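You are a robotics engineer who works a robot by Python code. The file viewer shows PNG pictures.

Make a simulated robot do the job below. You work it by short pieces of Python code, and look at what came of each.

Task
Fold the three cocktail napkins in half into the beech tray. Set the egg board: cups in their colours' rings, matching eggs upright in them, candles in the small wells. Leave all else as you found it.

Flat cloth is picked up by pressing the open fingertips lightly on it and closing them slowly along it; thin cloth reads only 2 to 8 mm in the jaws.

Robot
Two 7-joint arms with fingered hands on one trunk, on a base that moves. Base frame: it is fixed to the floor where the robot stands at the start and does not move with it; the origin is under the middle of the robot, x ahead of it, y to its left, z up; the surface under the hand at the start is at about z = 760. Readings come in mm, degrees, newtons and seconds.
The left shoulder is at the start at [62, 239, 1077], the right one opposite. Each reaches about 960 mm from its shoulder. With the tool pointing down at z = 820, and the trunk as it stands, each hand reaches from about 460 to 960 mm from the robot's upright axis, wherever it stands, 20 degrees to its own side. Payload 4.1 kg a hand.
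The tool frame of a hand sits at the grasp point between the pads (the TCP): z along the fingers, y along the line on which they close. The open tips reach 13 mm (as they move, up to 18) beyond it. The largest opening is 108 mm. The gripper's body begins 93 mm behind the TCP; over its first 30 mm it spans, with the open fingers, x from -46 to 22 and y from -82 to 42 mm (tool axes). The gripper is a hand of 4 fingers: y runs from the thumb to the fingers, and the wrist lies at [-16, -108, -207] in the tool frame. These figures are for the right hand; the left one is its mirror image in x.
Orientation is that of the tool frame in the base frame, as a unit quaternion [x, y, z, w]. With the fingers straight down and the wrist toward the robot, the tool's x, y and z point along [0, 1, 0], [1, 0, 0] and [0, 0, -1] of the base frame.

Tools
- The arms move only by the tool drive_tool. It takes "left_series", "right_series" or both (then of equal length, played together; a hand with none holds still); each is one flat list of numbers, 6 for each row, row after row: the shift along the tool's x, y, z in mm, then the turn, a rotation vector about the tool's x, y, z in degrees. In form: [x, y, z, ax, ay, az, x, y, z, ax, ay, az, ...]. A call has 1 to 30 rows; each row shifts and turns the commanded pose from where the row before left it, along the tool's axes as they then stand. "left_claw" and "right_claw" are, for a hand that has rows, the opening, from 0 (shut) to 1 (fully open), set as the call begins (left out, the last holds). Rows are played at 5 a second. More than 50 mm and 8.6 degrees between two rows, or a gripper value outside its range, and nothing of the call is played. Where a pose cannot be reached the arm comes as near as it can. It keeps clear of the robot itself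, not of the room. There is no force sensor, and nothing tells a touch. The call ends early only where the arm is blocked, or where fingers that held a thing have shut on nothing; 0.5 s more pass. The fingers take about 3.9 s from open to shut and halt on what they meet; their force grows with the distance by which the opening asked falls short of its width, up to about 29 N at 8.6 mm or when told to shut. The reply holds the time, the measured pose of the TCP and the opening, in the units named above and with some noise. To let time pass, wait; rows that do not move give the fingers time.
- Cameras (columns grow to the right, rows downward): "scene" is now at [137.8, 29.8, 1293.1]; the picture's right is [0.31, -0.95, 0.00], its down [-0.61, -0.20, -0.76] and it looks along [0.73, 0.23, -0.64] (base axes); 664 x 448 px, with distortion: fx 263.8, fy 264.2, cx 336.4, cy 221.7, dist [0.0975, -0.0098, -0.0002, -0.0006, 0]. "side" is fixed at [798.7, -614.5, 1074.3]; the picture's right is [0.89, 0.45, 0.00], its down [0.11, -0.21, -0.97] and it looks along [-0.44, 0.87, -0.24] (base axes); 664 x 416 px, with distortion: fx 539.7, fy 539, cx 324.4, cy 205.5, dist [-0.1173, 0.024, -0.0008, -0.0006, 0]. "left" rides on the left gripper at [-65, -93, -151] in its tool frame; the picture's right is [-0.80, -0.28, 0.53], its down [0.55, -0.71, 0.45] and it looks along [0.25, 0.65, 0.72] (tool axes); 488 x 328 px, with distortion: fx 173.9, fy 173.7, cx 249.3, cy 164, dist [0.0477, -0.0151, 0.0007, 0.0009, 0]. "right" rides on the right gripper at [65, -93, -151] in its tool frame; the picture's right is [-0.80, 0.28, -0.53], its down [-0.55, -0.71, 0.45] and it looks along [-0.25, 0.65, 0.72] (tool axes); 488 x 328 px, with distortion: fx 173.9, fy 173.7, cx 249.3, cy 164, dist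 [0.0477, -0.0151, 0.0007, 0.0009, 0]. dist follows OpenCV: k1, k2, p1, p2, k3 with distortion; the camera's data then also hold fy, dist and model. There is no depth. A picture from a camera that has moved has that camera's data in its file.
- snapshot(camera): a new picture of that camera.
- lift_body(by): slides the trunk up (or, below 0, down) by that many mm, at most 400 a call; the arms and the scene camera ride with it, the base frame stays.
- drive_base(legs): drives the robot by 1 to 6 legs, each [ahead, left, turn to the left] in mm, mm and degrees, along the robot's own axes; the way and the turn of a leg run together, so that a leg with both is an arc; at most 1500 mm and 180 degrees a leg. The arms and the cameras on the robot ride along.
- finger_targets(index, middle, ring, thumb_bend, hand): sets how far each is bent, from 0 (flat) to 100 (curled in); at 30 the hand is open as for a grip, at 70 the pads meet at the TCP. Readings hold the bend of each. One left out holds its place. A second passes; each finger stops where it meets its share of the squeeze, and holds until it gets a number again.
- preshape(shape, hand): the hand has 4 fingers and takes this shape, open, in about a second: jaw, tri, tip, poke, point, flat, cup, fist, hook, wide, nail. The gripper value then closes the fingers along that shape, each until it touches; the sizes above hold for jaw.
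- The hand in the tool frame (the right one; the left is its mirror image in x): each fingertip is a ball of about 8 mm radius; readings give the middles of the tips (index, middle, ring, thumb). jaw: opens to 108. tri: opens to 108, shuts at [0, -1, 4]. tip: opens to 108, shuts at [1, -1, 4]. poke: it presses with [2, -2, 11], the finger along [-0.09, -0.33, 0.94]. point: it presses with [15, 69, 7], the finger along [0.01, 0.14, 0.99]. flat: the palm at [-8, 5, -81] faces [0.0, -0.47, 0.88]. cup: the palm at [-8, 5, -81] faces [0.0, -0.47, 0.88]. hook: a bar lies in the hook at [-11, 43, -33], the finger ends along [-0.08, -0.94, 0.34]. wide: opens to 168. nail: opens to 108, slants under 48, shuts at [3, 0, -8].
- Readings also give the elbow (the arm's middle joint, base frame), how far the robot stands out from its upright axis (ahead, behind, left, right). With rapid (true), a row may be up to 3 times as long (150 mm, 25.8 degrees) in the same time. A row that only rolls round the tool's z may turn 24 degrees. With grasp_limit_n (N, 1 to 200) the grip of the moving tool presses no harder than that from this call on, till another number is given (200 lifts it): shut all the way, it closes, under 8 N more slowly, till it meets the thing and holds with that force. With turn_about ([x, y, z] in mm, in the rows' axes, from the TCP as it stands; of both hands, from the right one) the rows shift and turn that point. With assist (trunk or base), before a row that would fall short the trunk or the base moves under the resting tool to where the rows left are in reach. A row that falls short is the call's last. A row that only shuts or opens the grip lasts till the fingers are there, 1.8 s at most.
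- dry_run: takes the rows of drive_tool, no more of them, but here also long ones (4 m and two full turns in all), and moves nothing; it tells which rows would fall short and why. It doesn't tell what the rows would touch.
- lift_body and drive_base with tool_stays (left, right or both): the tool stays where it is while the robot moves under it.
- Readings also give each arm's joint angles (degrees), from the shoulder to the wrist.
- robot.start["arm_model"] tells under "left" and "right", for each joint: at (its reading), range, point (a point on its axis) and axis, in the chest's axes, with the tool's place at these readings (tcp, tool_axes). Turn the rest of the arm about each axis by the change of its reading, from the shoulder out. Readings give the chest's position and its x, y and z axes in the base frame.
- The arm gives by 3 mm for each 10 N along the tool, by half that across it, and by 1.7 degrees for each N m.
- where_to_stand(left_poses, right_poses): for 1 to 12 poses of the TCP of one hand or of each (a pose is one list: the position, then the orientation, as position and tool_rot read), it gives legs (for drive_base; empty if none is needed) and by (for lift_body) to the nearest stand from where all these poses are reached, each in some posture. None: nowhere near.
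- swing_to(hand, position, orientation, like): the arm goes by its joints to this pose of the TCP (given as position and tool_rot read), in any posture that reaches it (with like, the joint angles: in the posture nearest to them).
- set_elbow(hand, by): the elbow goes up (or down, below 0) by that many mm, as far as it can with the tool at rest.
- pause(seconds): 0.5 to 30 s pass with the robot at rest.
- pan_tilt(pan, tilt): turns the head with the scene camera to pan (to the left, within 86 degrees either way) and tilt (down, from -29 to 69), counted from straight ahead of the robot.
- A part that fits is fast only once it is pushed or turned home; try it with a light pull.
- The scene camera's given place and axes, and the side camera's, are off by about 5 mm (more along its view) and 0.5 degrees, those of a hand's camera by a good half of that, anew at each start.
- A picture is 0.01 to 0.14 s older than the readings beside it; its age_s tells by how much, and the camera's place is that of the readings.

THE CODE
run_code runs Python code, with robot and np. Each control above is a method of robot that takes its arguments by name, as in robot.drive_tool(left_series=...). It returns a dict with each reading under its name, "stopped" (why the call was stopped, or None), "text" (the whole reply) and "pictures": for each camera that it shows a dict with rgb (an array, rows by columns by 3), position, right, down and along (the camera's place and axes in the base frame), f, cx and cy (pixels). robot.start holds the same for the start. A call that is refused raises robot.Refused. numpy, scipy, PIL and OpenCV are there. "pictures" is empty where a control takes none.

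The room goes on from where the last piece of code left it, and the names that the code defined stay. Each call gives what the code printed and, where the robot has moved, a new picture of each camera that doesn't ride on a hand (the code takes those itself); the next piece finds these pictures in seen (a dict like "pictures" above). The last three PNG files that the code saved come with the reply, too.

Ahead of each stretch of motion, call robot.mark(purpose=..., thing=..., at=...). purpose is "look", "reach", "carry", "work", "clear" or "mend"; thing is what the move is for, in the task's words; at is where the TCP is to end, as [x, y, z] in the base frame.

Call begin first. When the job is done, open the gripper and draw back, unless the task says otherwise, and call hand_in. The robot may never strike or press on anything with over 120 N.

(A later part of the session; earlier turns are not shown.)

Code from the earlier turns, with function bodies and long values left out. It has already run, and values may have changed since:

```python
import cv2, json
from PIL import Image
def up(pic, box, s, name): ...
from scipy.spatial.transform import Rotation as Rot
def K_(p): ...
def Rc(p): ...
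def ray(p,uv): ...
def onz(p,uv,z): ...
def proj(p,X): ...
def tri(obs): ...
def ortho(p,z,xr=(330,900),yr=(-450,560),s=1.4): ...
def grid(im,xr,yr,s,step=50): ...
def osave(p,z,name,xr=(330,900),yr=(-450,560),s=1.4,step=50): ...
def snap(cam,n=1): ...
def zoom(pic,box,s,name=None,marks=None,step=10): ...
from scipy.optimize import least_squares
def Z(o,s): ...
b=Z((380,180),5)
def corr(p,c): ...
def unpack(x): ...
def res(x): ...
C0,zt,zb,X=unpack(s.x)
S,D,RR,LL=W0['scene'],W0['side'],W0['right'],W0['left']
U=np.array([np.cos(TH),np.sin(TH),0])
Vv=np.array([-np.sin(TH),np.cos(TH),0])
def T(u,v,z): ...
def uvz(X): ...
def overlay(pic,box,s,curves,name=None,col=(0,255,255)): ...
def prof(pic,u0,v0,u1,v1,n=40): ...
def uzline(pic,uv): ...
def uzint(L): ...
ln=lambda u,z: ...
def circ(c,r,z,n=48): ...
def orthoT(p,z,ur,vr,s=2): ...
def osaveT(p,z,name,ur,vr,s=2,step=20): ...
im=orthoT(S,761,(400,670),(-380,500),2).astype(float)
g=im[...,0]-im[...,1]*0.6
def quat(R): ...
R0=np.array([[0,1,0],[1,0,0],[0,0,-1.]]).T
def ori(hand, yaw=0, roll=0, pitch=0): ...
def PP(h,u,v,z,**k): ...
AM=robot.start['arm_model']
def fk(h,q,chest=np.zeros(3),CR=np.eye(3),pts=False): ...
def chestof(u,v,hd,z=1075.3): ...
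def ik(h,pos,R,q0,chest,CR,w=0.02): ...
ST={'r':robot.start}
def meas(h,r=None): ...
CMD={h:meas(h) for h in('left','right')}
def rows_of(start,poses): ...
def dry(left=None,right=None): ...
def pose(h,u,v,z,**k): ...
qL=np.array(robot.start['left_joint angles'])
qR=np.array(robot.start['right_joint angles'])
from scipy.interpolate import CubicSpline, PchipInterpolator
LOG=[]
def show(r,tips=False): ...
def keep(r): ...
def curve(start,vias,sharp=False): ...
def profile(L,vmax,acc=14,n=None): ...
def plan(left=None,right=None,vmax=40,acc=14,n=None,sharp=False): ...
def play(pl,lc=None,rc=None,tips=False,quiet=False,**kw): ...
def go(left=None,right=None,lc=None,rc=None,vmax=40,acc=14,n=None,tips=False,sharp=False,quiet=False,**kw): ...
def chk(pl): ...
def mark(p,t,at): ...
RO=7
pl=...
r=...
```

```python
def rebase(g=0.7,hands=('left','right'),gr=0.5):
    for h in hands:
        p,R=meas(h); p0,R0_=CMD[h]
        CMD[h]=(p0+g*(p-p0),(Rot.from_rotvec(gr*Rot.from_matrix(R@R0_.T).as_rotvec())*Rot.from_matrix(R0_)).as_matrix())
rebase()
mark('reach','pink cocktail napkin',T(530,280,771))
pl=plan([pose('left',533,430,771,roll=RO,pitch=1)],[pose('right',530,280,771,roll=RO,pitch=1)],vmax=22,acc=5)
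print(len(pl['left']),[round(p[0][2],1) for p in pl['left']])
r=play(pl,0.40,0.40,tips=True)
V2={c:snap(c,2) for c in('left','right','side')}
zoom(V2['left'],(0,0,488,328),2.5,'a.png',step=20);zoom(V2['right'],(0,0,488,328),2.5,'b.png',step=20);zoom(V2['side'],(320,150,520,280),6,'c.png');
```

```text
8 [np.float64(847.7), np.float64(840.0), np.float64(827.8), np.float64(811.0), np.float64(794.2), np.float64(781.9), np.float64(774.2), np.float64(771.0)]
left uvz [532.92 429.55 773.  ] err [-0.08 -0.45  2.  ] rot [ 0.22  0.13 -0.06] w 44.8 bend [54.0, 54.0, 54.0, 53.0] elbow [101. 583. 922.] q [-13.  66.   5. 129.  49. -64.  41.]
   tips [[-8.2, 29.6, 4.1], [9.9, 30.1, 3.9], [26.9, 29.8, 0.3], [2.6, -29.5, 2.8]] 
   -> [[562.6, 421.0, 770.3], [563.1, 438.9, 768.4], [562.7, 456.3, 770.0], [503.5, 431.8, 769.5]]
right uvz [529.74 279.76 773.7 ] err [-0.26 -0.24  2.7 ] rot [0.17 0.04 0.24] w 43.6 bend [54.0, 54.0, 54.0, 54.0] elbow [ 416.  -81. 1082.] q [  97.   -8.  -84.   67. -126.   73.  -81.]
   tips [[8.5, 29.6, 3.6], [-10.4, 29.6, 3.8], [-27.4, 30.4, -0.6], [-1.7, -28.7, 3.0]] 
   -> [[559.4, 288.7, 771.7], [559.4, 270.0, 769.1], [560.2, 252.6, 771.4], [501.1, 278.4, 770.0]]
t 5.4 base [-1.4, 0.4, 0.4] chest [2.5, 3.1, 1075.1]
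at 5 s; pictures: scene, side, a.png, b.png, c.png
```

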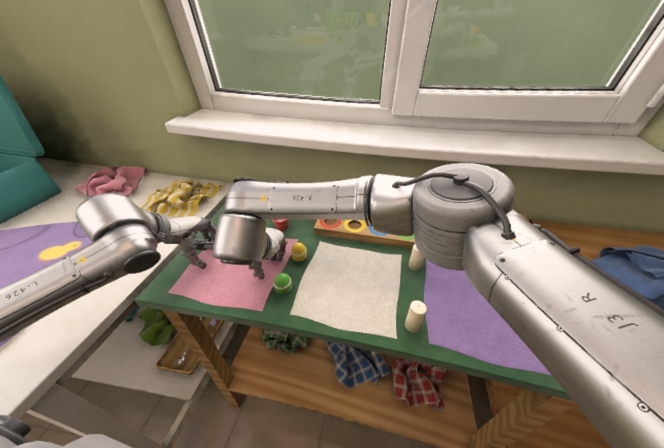

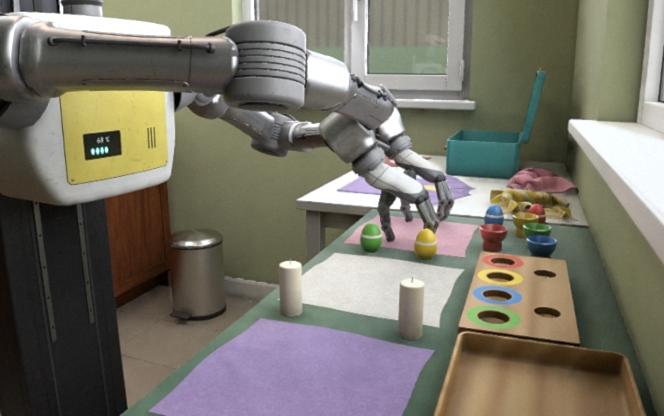

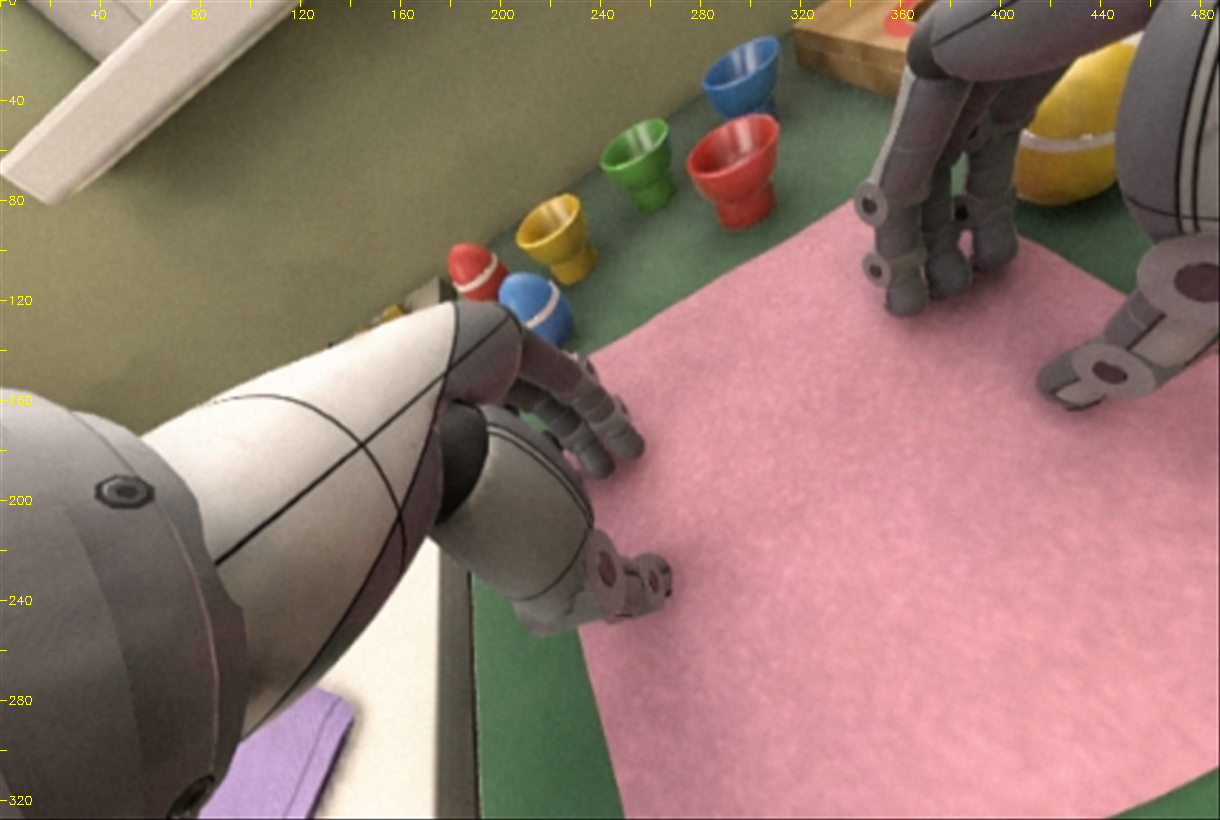

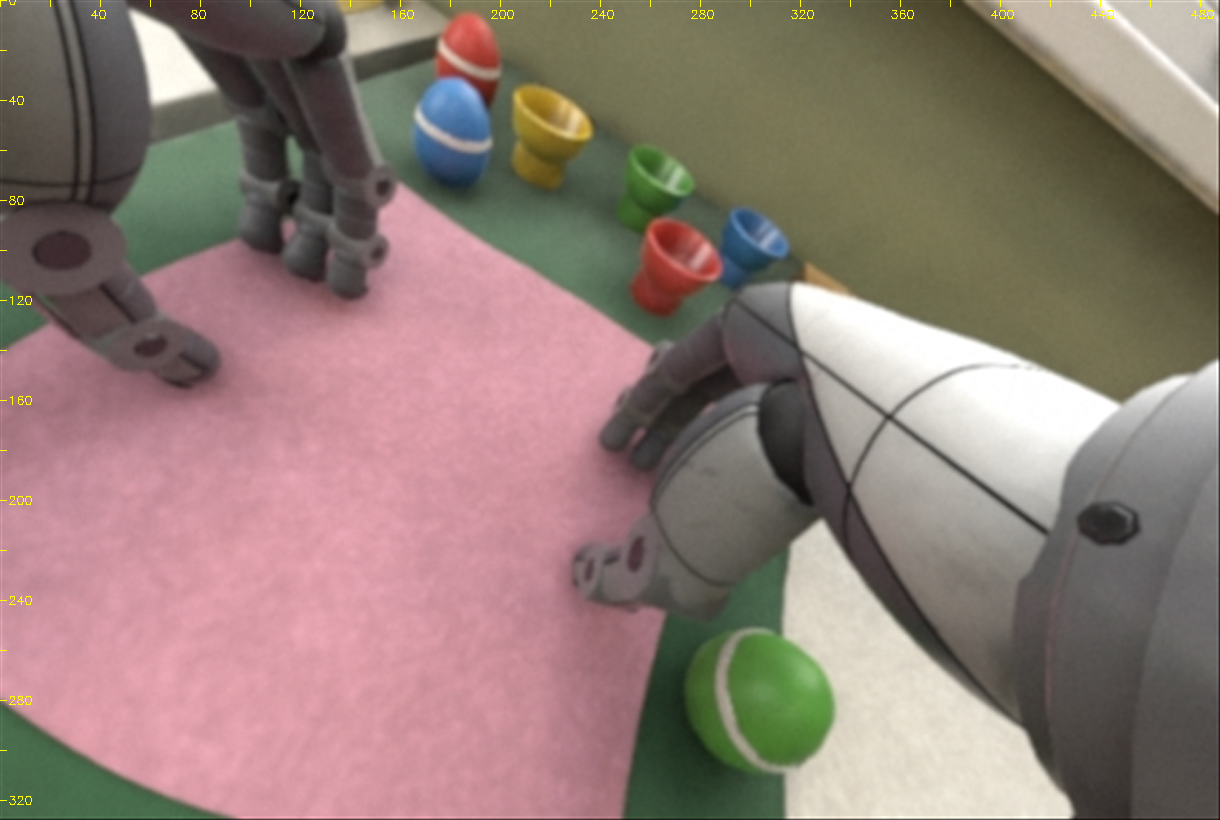

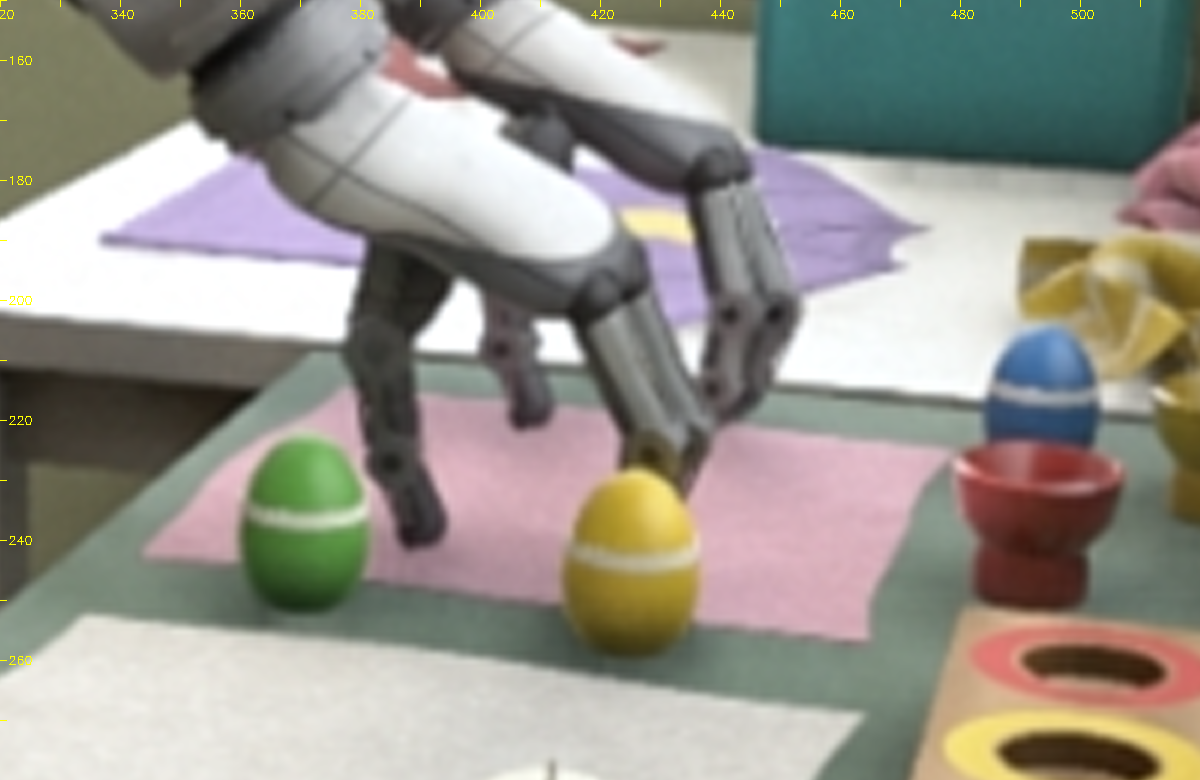

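```python
mark('work','pink cocktail napkin',T(530,280,771))
def both(uL,uR,vL,vR,z,**k): return pose('left',uL,vL,z,**k),pose('right',uR,vR,z,**k)
def seq(lst): return {'left':[x[0] for x in lst],'right':[x[1] for x in lst]}
r=play(seq([both(533,530,430,280,770.6,roll=RO,pitch=2.1)]),tips=True)
ps=[2.2,2.4,2.7,3.0,3.4,3.8,4.0,4.0,4.0,4.0]
r=play(seq([both(533,530,430,280,770.6,roll=RO,pitch=p) for p in ps]),0,0,tips=True)
V3={c:snap(c,2) for c in('left','right','side')}
zoom(V3['left'],(0,0,488,328),2.5,'a.png',step=20);zoom(V3['right'],(0,0,488,328),2.5,'b.png',step=20);zoom(V3['side'],(320,150,520,280),6,'c.png');
```

```text
left uvz [532.34 429.81 773.9 ] err [-0.66 -0.19  3.3 ] rot [ 0.01  0.25 -0.3 ] w 42.0 bend [54.0, 54.0, 54.0, 55.0] elbow [ 97. 582. 920.] q [-14.  66.   6. 129.  48. -63.  40.]
   tips [[-8.2, 29.6, 4.1], [10.2, 29.8, 4.8], [26.9, 29.8, 0.3], [2.6, -29.5, 2.8]] 
   -> [[562.0, 421.1, 771.8], [562.3, 439.3, 768.8], [562.3, 456.5, 771.3], [503.0, 432.1, 769.9]]
right uvz [528.75 279.86 773.7 ] err [-1.25 -0.14  3.1 ] rot [-0.04  0.17  0.39] w 43.6 bend [54.0, 54.0, 54.0, 54.0] elbow [ 415.  -79. 1083.] q [  97.   -8.  -84.   67. -127.   73.  -80.]
   tips [[8.5, 29.6, 3.6], [-9.7, 29.9, 3.5], [-27.4, 30.4, -0.6], [-1.7, -28.7, 3.0]] 
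   -> [[558.4, 288.8, 772.1], [558.8, 270.7, 770.1], [559.3, 252.7, 772.0], [500.2, 278.5, 769.6]]
t 6.1 base [-1.4, 0.4, 0.4] chest [2.0, 2.7, 1075.0]
left uvz [533.09 429.23 773.5 ] err [ 0.09 -0.77  2.9 ] rot [-0.04  0.15  0.25] w 2.4 bend [71.0, 72.0, 71.0, 62.0] elbow [ 91. 579. 912.] q [-15.  64.   6. 130.  45. -62.  41.]
   tips [[-8.8, 0.2, 2.9], [9.6, -1.7, 4.0], [27.0, 1.5, -0.2], [0.5, -17.3, 3.2]] 
   -> [[533.5, 420.1, 771.7], [531.6, 438.2, 768.2], [534.4, 456.1, 770.5], [516.0, 429.1, 769.1]]
right uvz [529.43 279.59 773.4 ] err [-0.57 -0.41  2.8 ] rot [0.18 0.11 0.35] w 0.4 bend [72.0, 72.0, 72.0, 62.0] elbow [ 414.  -77. 1085.] q [  98.   -8.  -85.   68. -129.   74.  -78.]
   tips [[7.6, -3.6, 1.9], [-8.6, 1.3, 3.6], [-27.0, -0.2, 1.0], [-0.4, -15.4, 2.2]] 
   -> [[525.9, 287.4, 772.2], [531.0, 271.5, 768.8], [529.5, 252.9, 769.0], [514.2, 279.5, 770.1]]
t 8.5 base [-1.3, 0.4, 0.4] chest [2.2, 2.6, 1074.9]
at 9 s; pictures: scene, side, a.png, b.png, c.png
```

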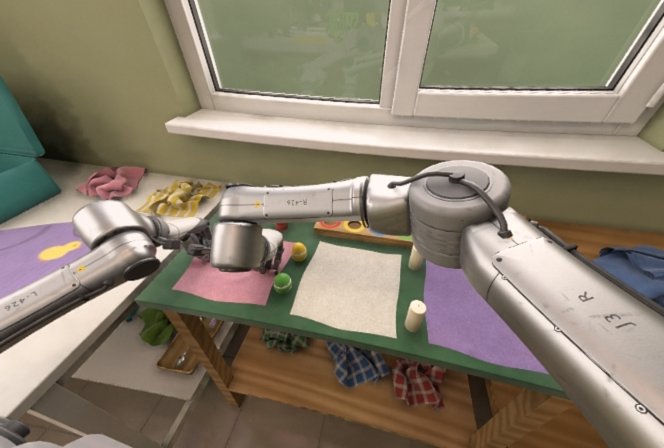

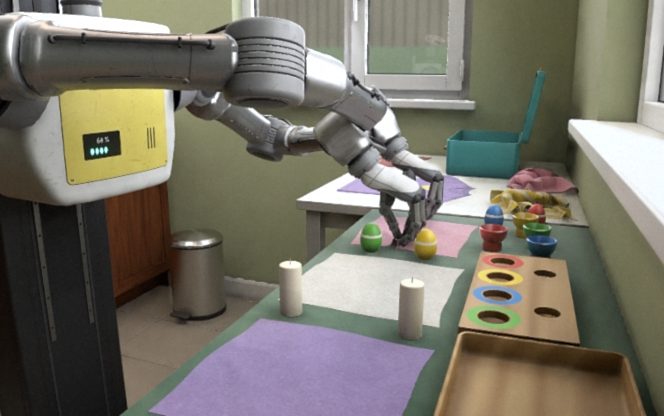

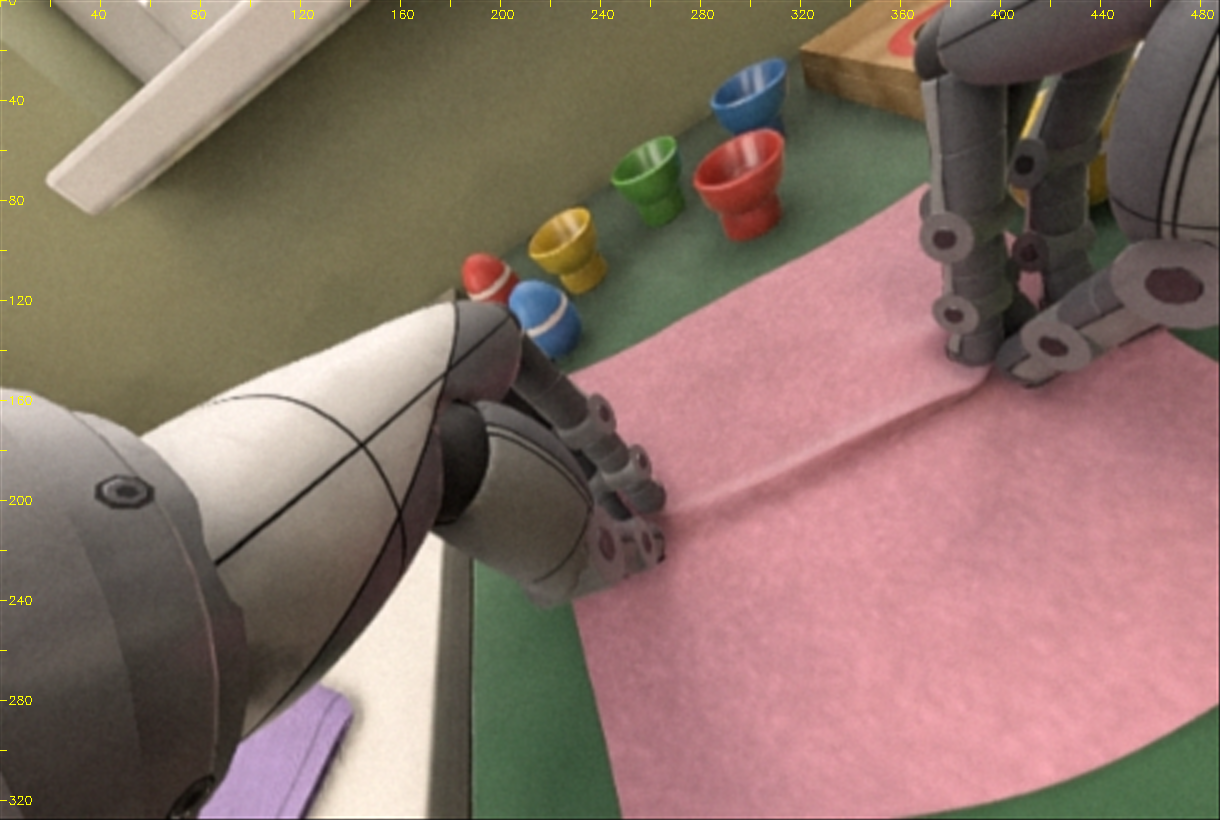

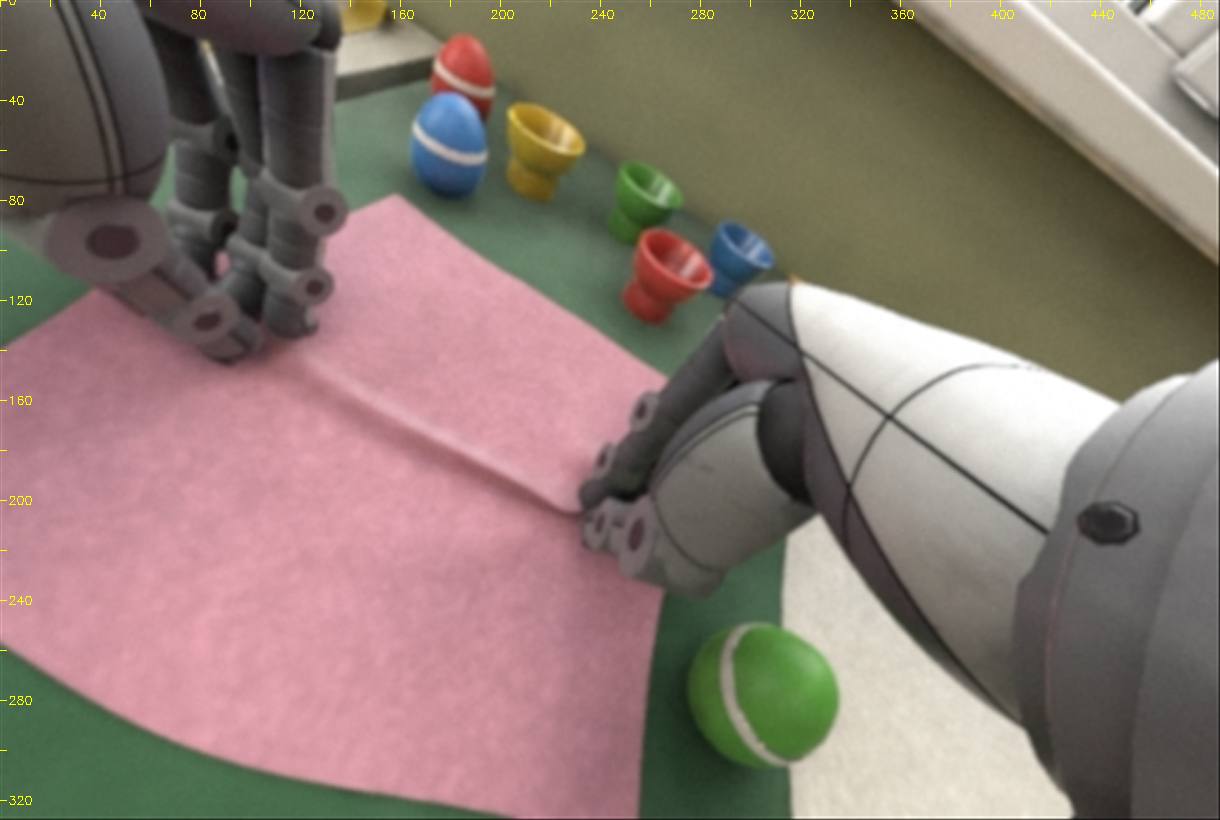

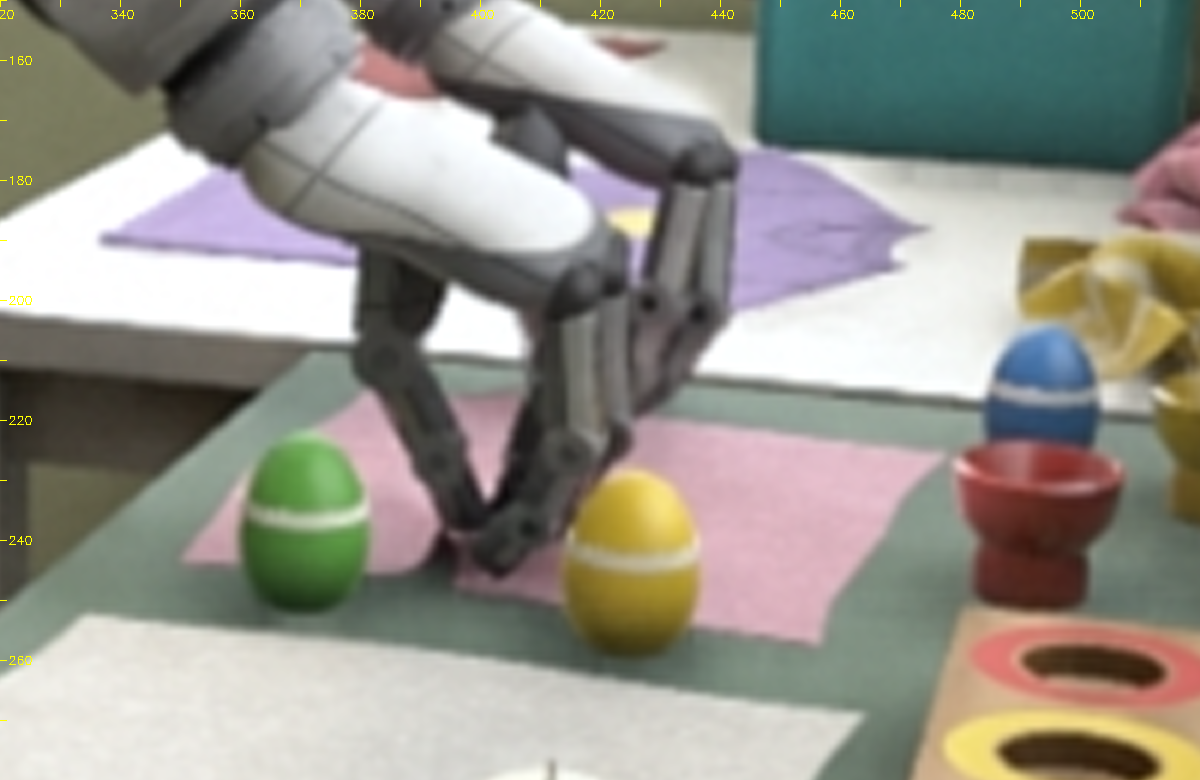

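```python
def W(p): return corr(p,C0[p['cam']])
ims=[osaveT(W(V[c]),761,None,(390,670),(210,500),2.4,20) for V in (V2,V3) for c in ('left','right')]
Image.fromarray(np.vstack([np.hstack(ims[:2]),np.hstack(ims[2:])])).save('a.png')
Image.fromarray(np.hstack([zoom(V3['left'],(360,100,450,180),8),zoom(V3['right'],(60,100,150,180),8)])).save('b.png')
Image.fromarray(np.hstack([zoom(V3['left'],(220,170,310,250),8),zoom(V3['right'],(190,160,280,240),8)])).save('c.png')
```

```text
at 9 s; pictures: a.png, b.png, c.png
```

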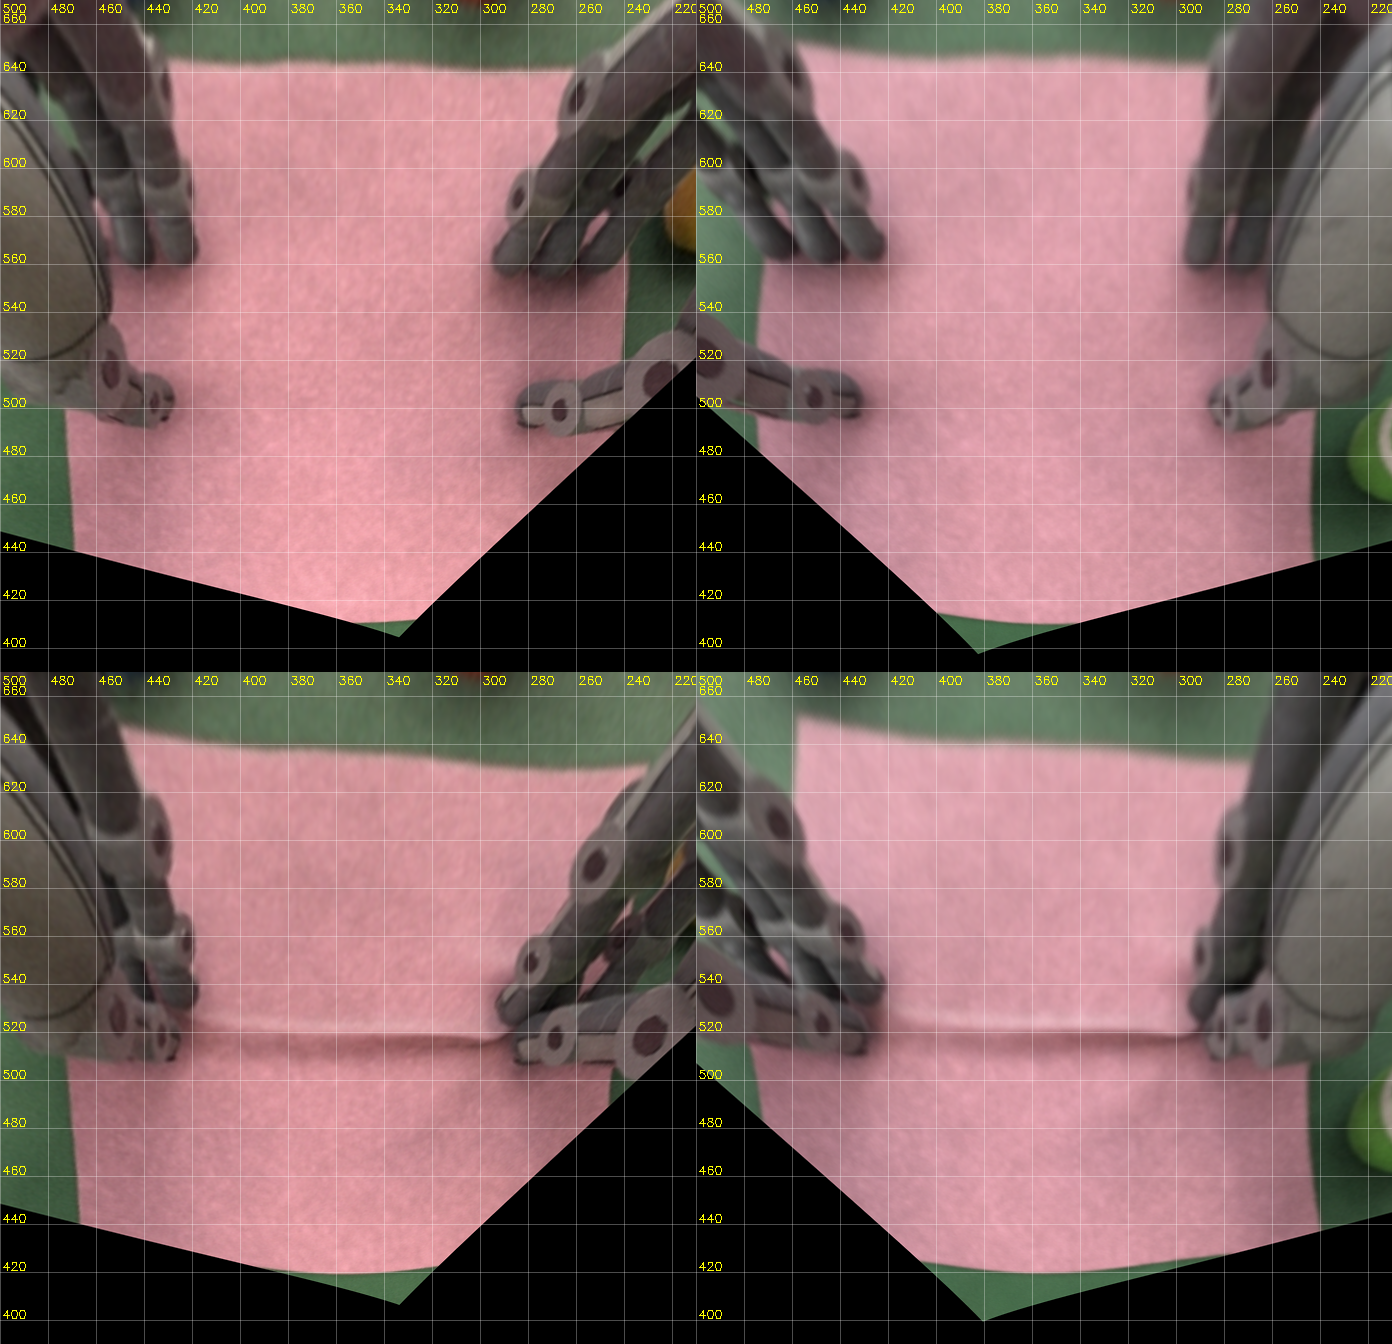

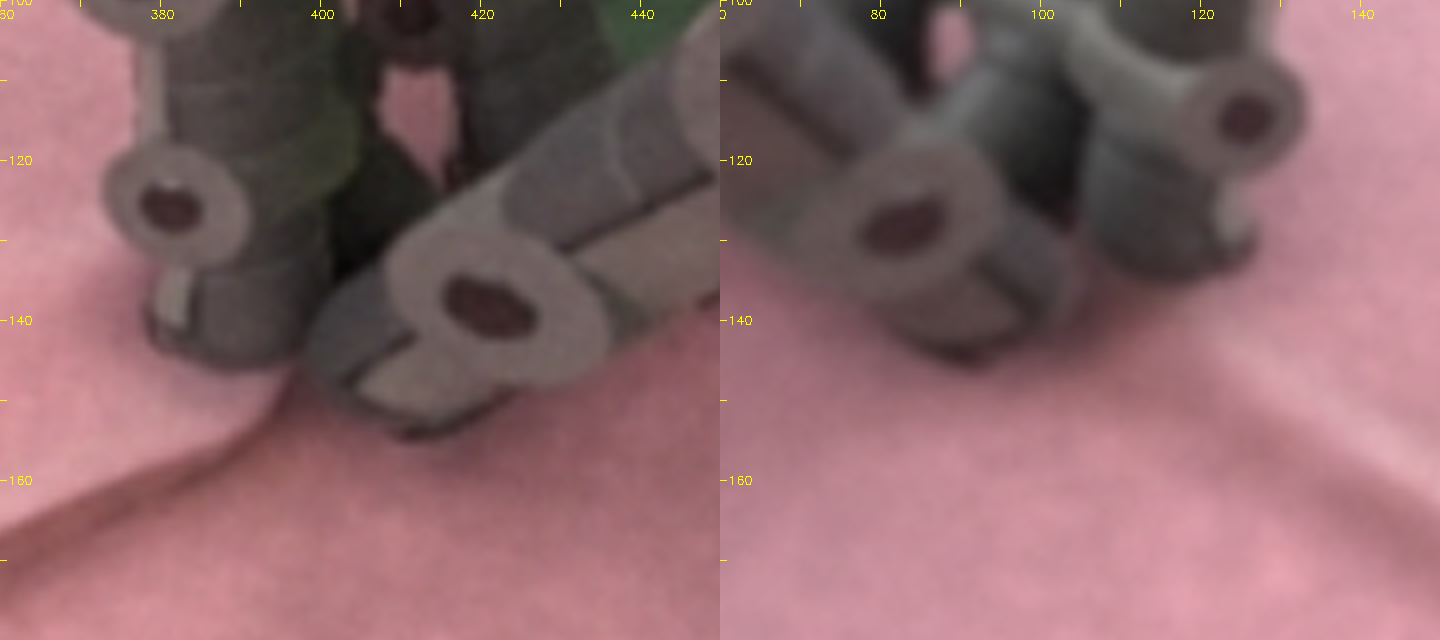

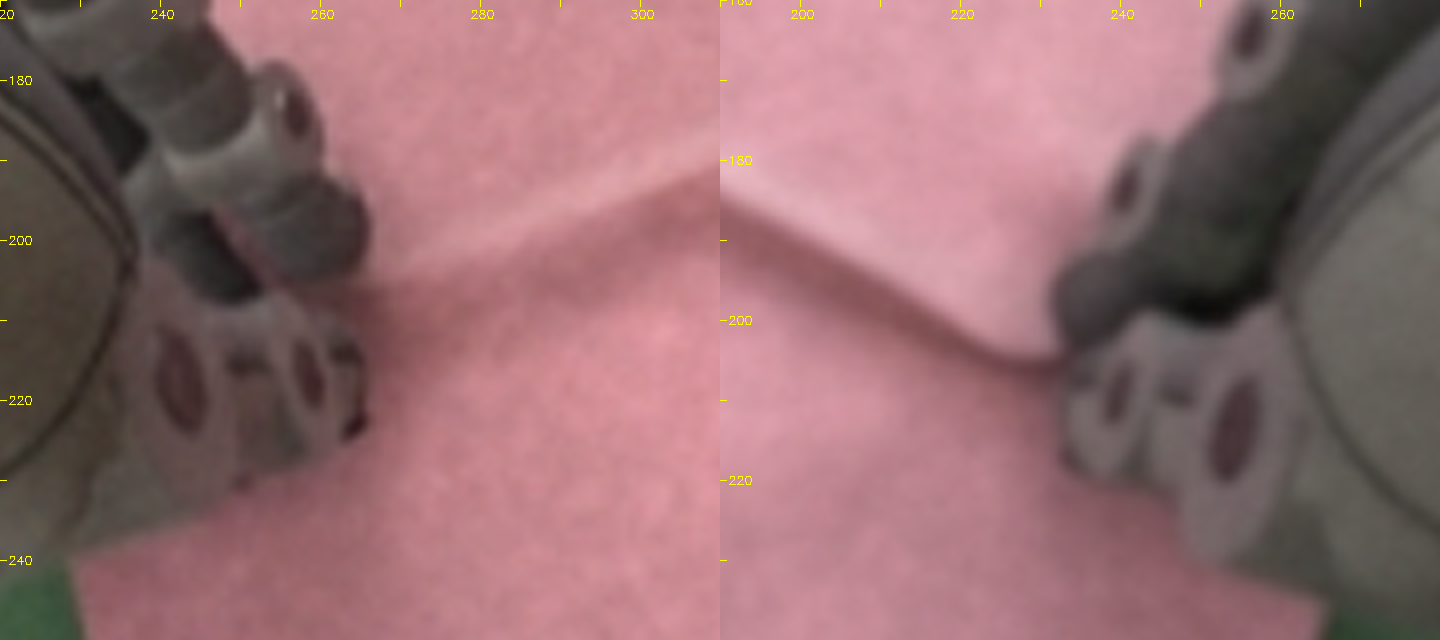

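```python
mark('carry','pink cocktail napkin',T(530,282,793))
l,rg=both(533,530,432,282,793,roll=RO,pitch=4)
r=go([l],[rg],vmax=8,acc=4,tips=True)
V4={c:snap(c,2) for c in('left','right','side')}
zoom(V4['left'],(0,0,488,328),2.5,'a.png',step=20);zoom(V4['right'],(0,0,488,328),2.5,'b.png',step=20);zoom(V4['side'],(320,150,520,280),6,'c.png');
```

```text
left uvz [532.93 431.56 793.4 ] err [-0.07 -0.44  0.4 ] rot [-0.11  0.08  0.16] w 0.0 bend [70.0, 73.0, 71.0, 70.0] elbow [ 93. 584. 924.] q [-15.  66.   9. 131.  48. -63.  42.]
   tips [[-12.1, 2.8, 3.9], [9.8, -4.6, 0.2], [27.2, 3.8, 0.3], [-2.8, -1.4, -1.0]] 
   -> [[536.0, 419.1, 791.2], [528.3, 441.2, 791.7], [536.7, 458.6, 790.0], [531.5, 428.9, 794.6]]
right uvz [530.15 281.73 794.9 ] err [ 0.15 -0.27  1.9 ] rot [0.09 0.03 0.34] w 0.0 bend [71.0, 71.0, 72.0, 67.0] elbow [ 415.  -78. 1099.] q [  99.   -8.  -83.   69. -127.   75.  -78.]
   tips [[7.9, -2.7, 2.8], [-9.9, -0.3, 4.7], [-27.0, -0.2, 1.0], [1.1, -11.6, 1.6]] 
   -> [[527.6, 289.9, 792.9], [530.2, 272.5, 789.0], [530.2, 255.1, 790.6], [518.7, 283.0, 792.7]]
t 10.7 base [-1.4, 0.4, 0.4] chest [3.1, 3.4, 1074.8]
at 11 s; pictures: scene, side, a.png, b.png, c.png
```

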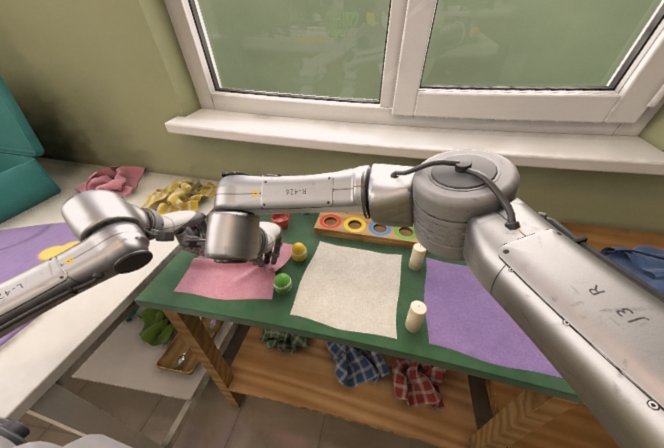

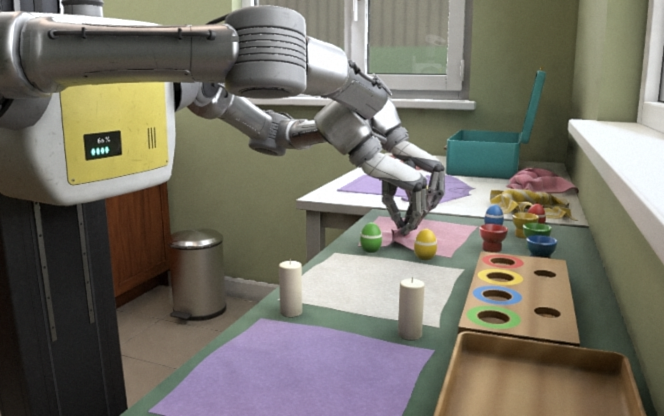

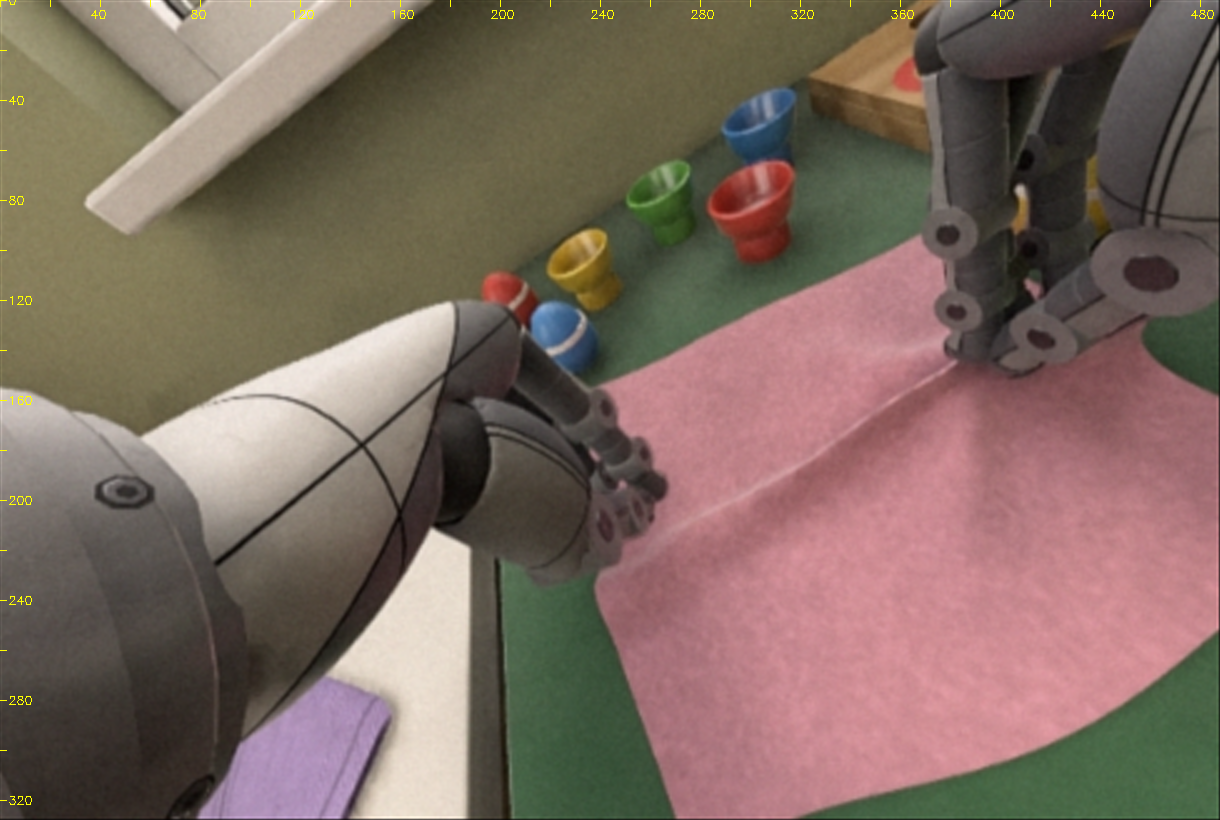

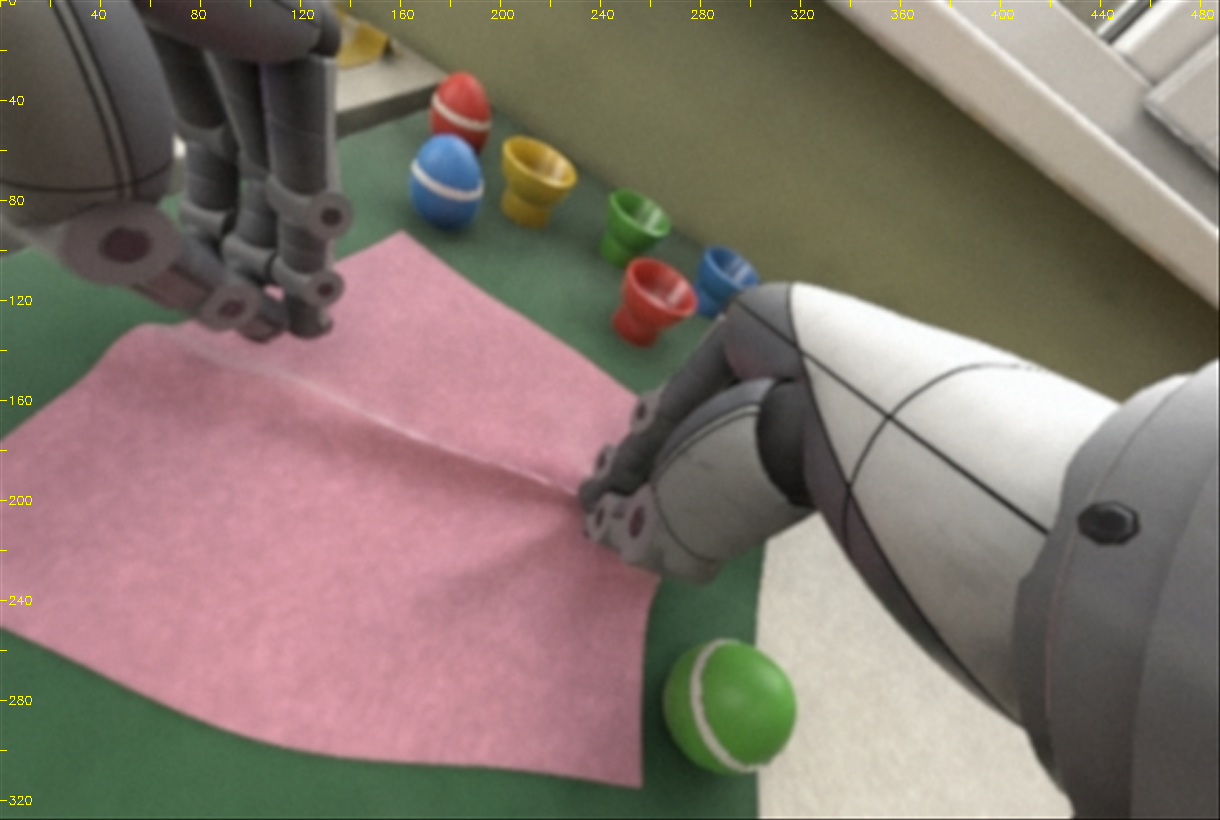

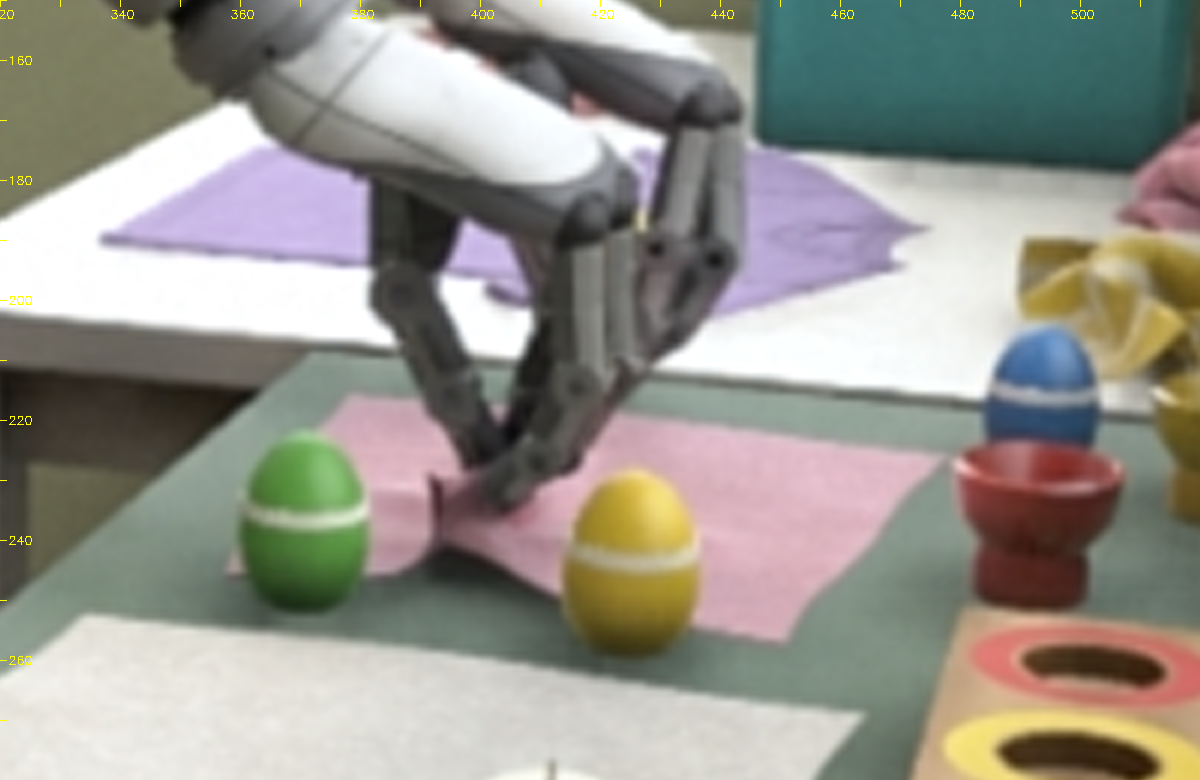

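```python
V4['scene']=snap('scene',3)
ims=[osaveT(W(V4[c]),761,None,(390,670),(210,500),2.4,20) for c in ('left','right','scene','side')]
Image.fromarray(np.vstack([np.hstack(ims[:2]),np.hstack(ims[2:])])).save('a.png')
Image.fromarray(np.hstack([zoom(V4['left'],(330,100,480,200),6),zoom(V4['right'],(30,100,130,200),6)])).save('b.png')
zoom(V4['scene'],(150,200,320,320),7,'c.png')
print(uvz(V4['left']['position']),uvz(V4['right']['position']))
for z in (765,770,775,780): print(z,uvz(onz(W(V4['right']),(60,130.5),z)),uvz(onz(W(V4['left']),(240,231),z)))
```

```text
[429.63 384.4  944.25] [425.66 328.41 946.05]
765 [521.09 471.65 765.  ] [521.74 466.5  765.  ]
770 [518.46 467.69 770.  ] [519.18 464.24 770.  ]
775 [515.82 463.74 775.  ] [516.63 461.99 775.  ]
780 [513.19 459.79 780.  ] [514.07 459.73 780.  ]
at 15 s; pictures: a.png, b.png, c.png
```

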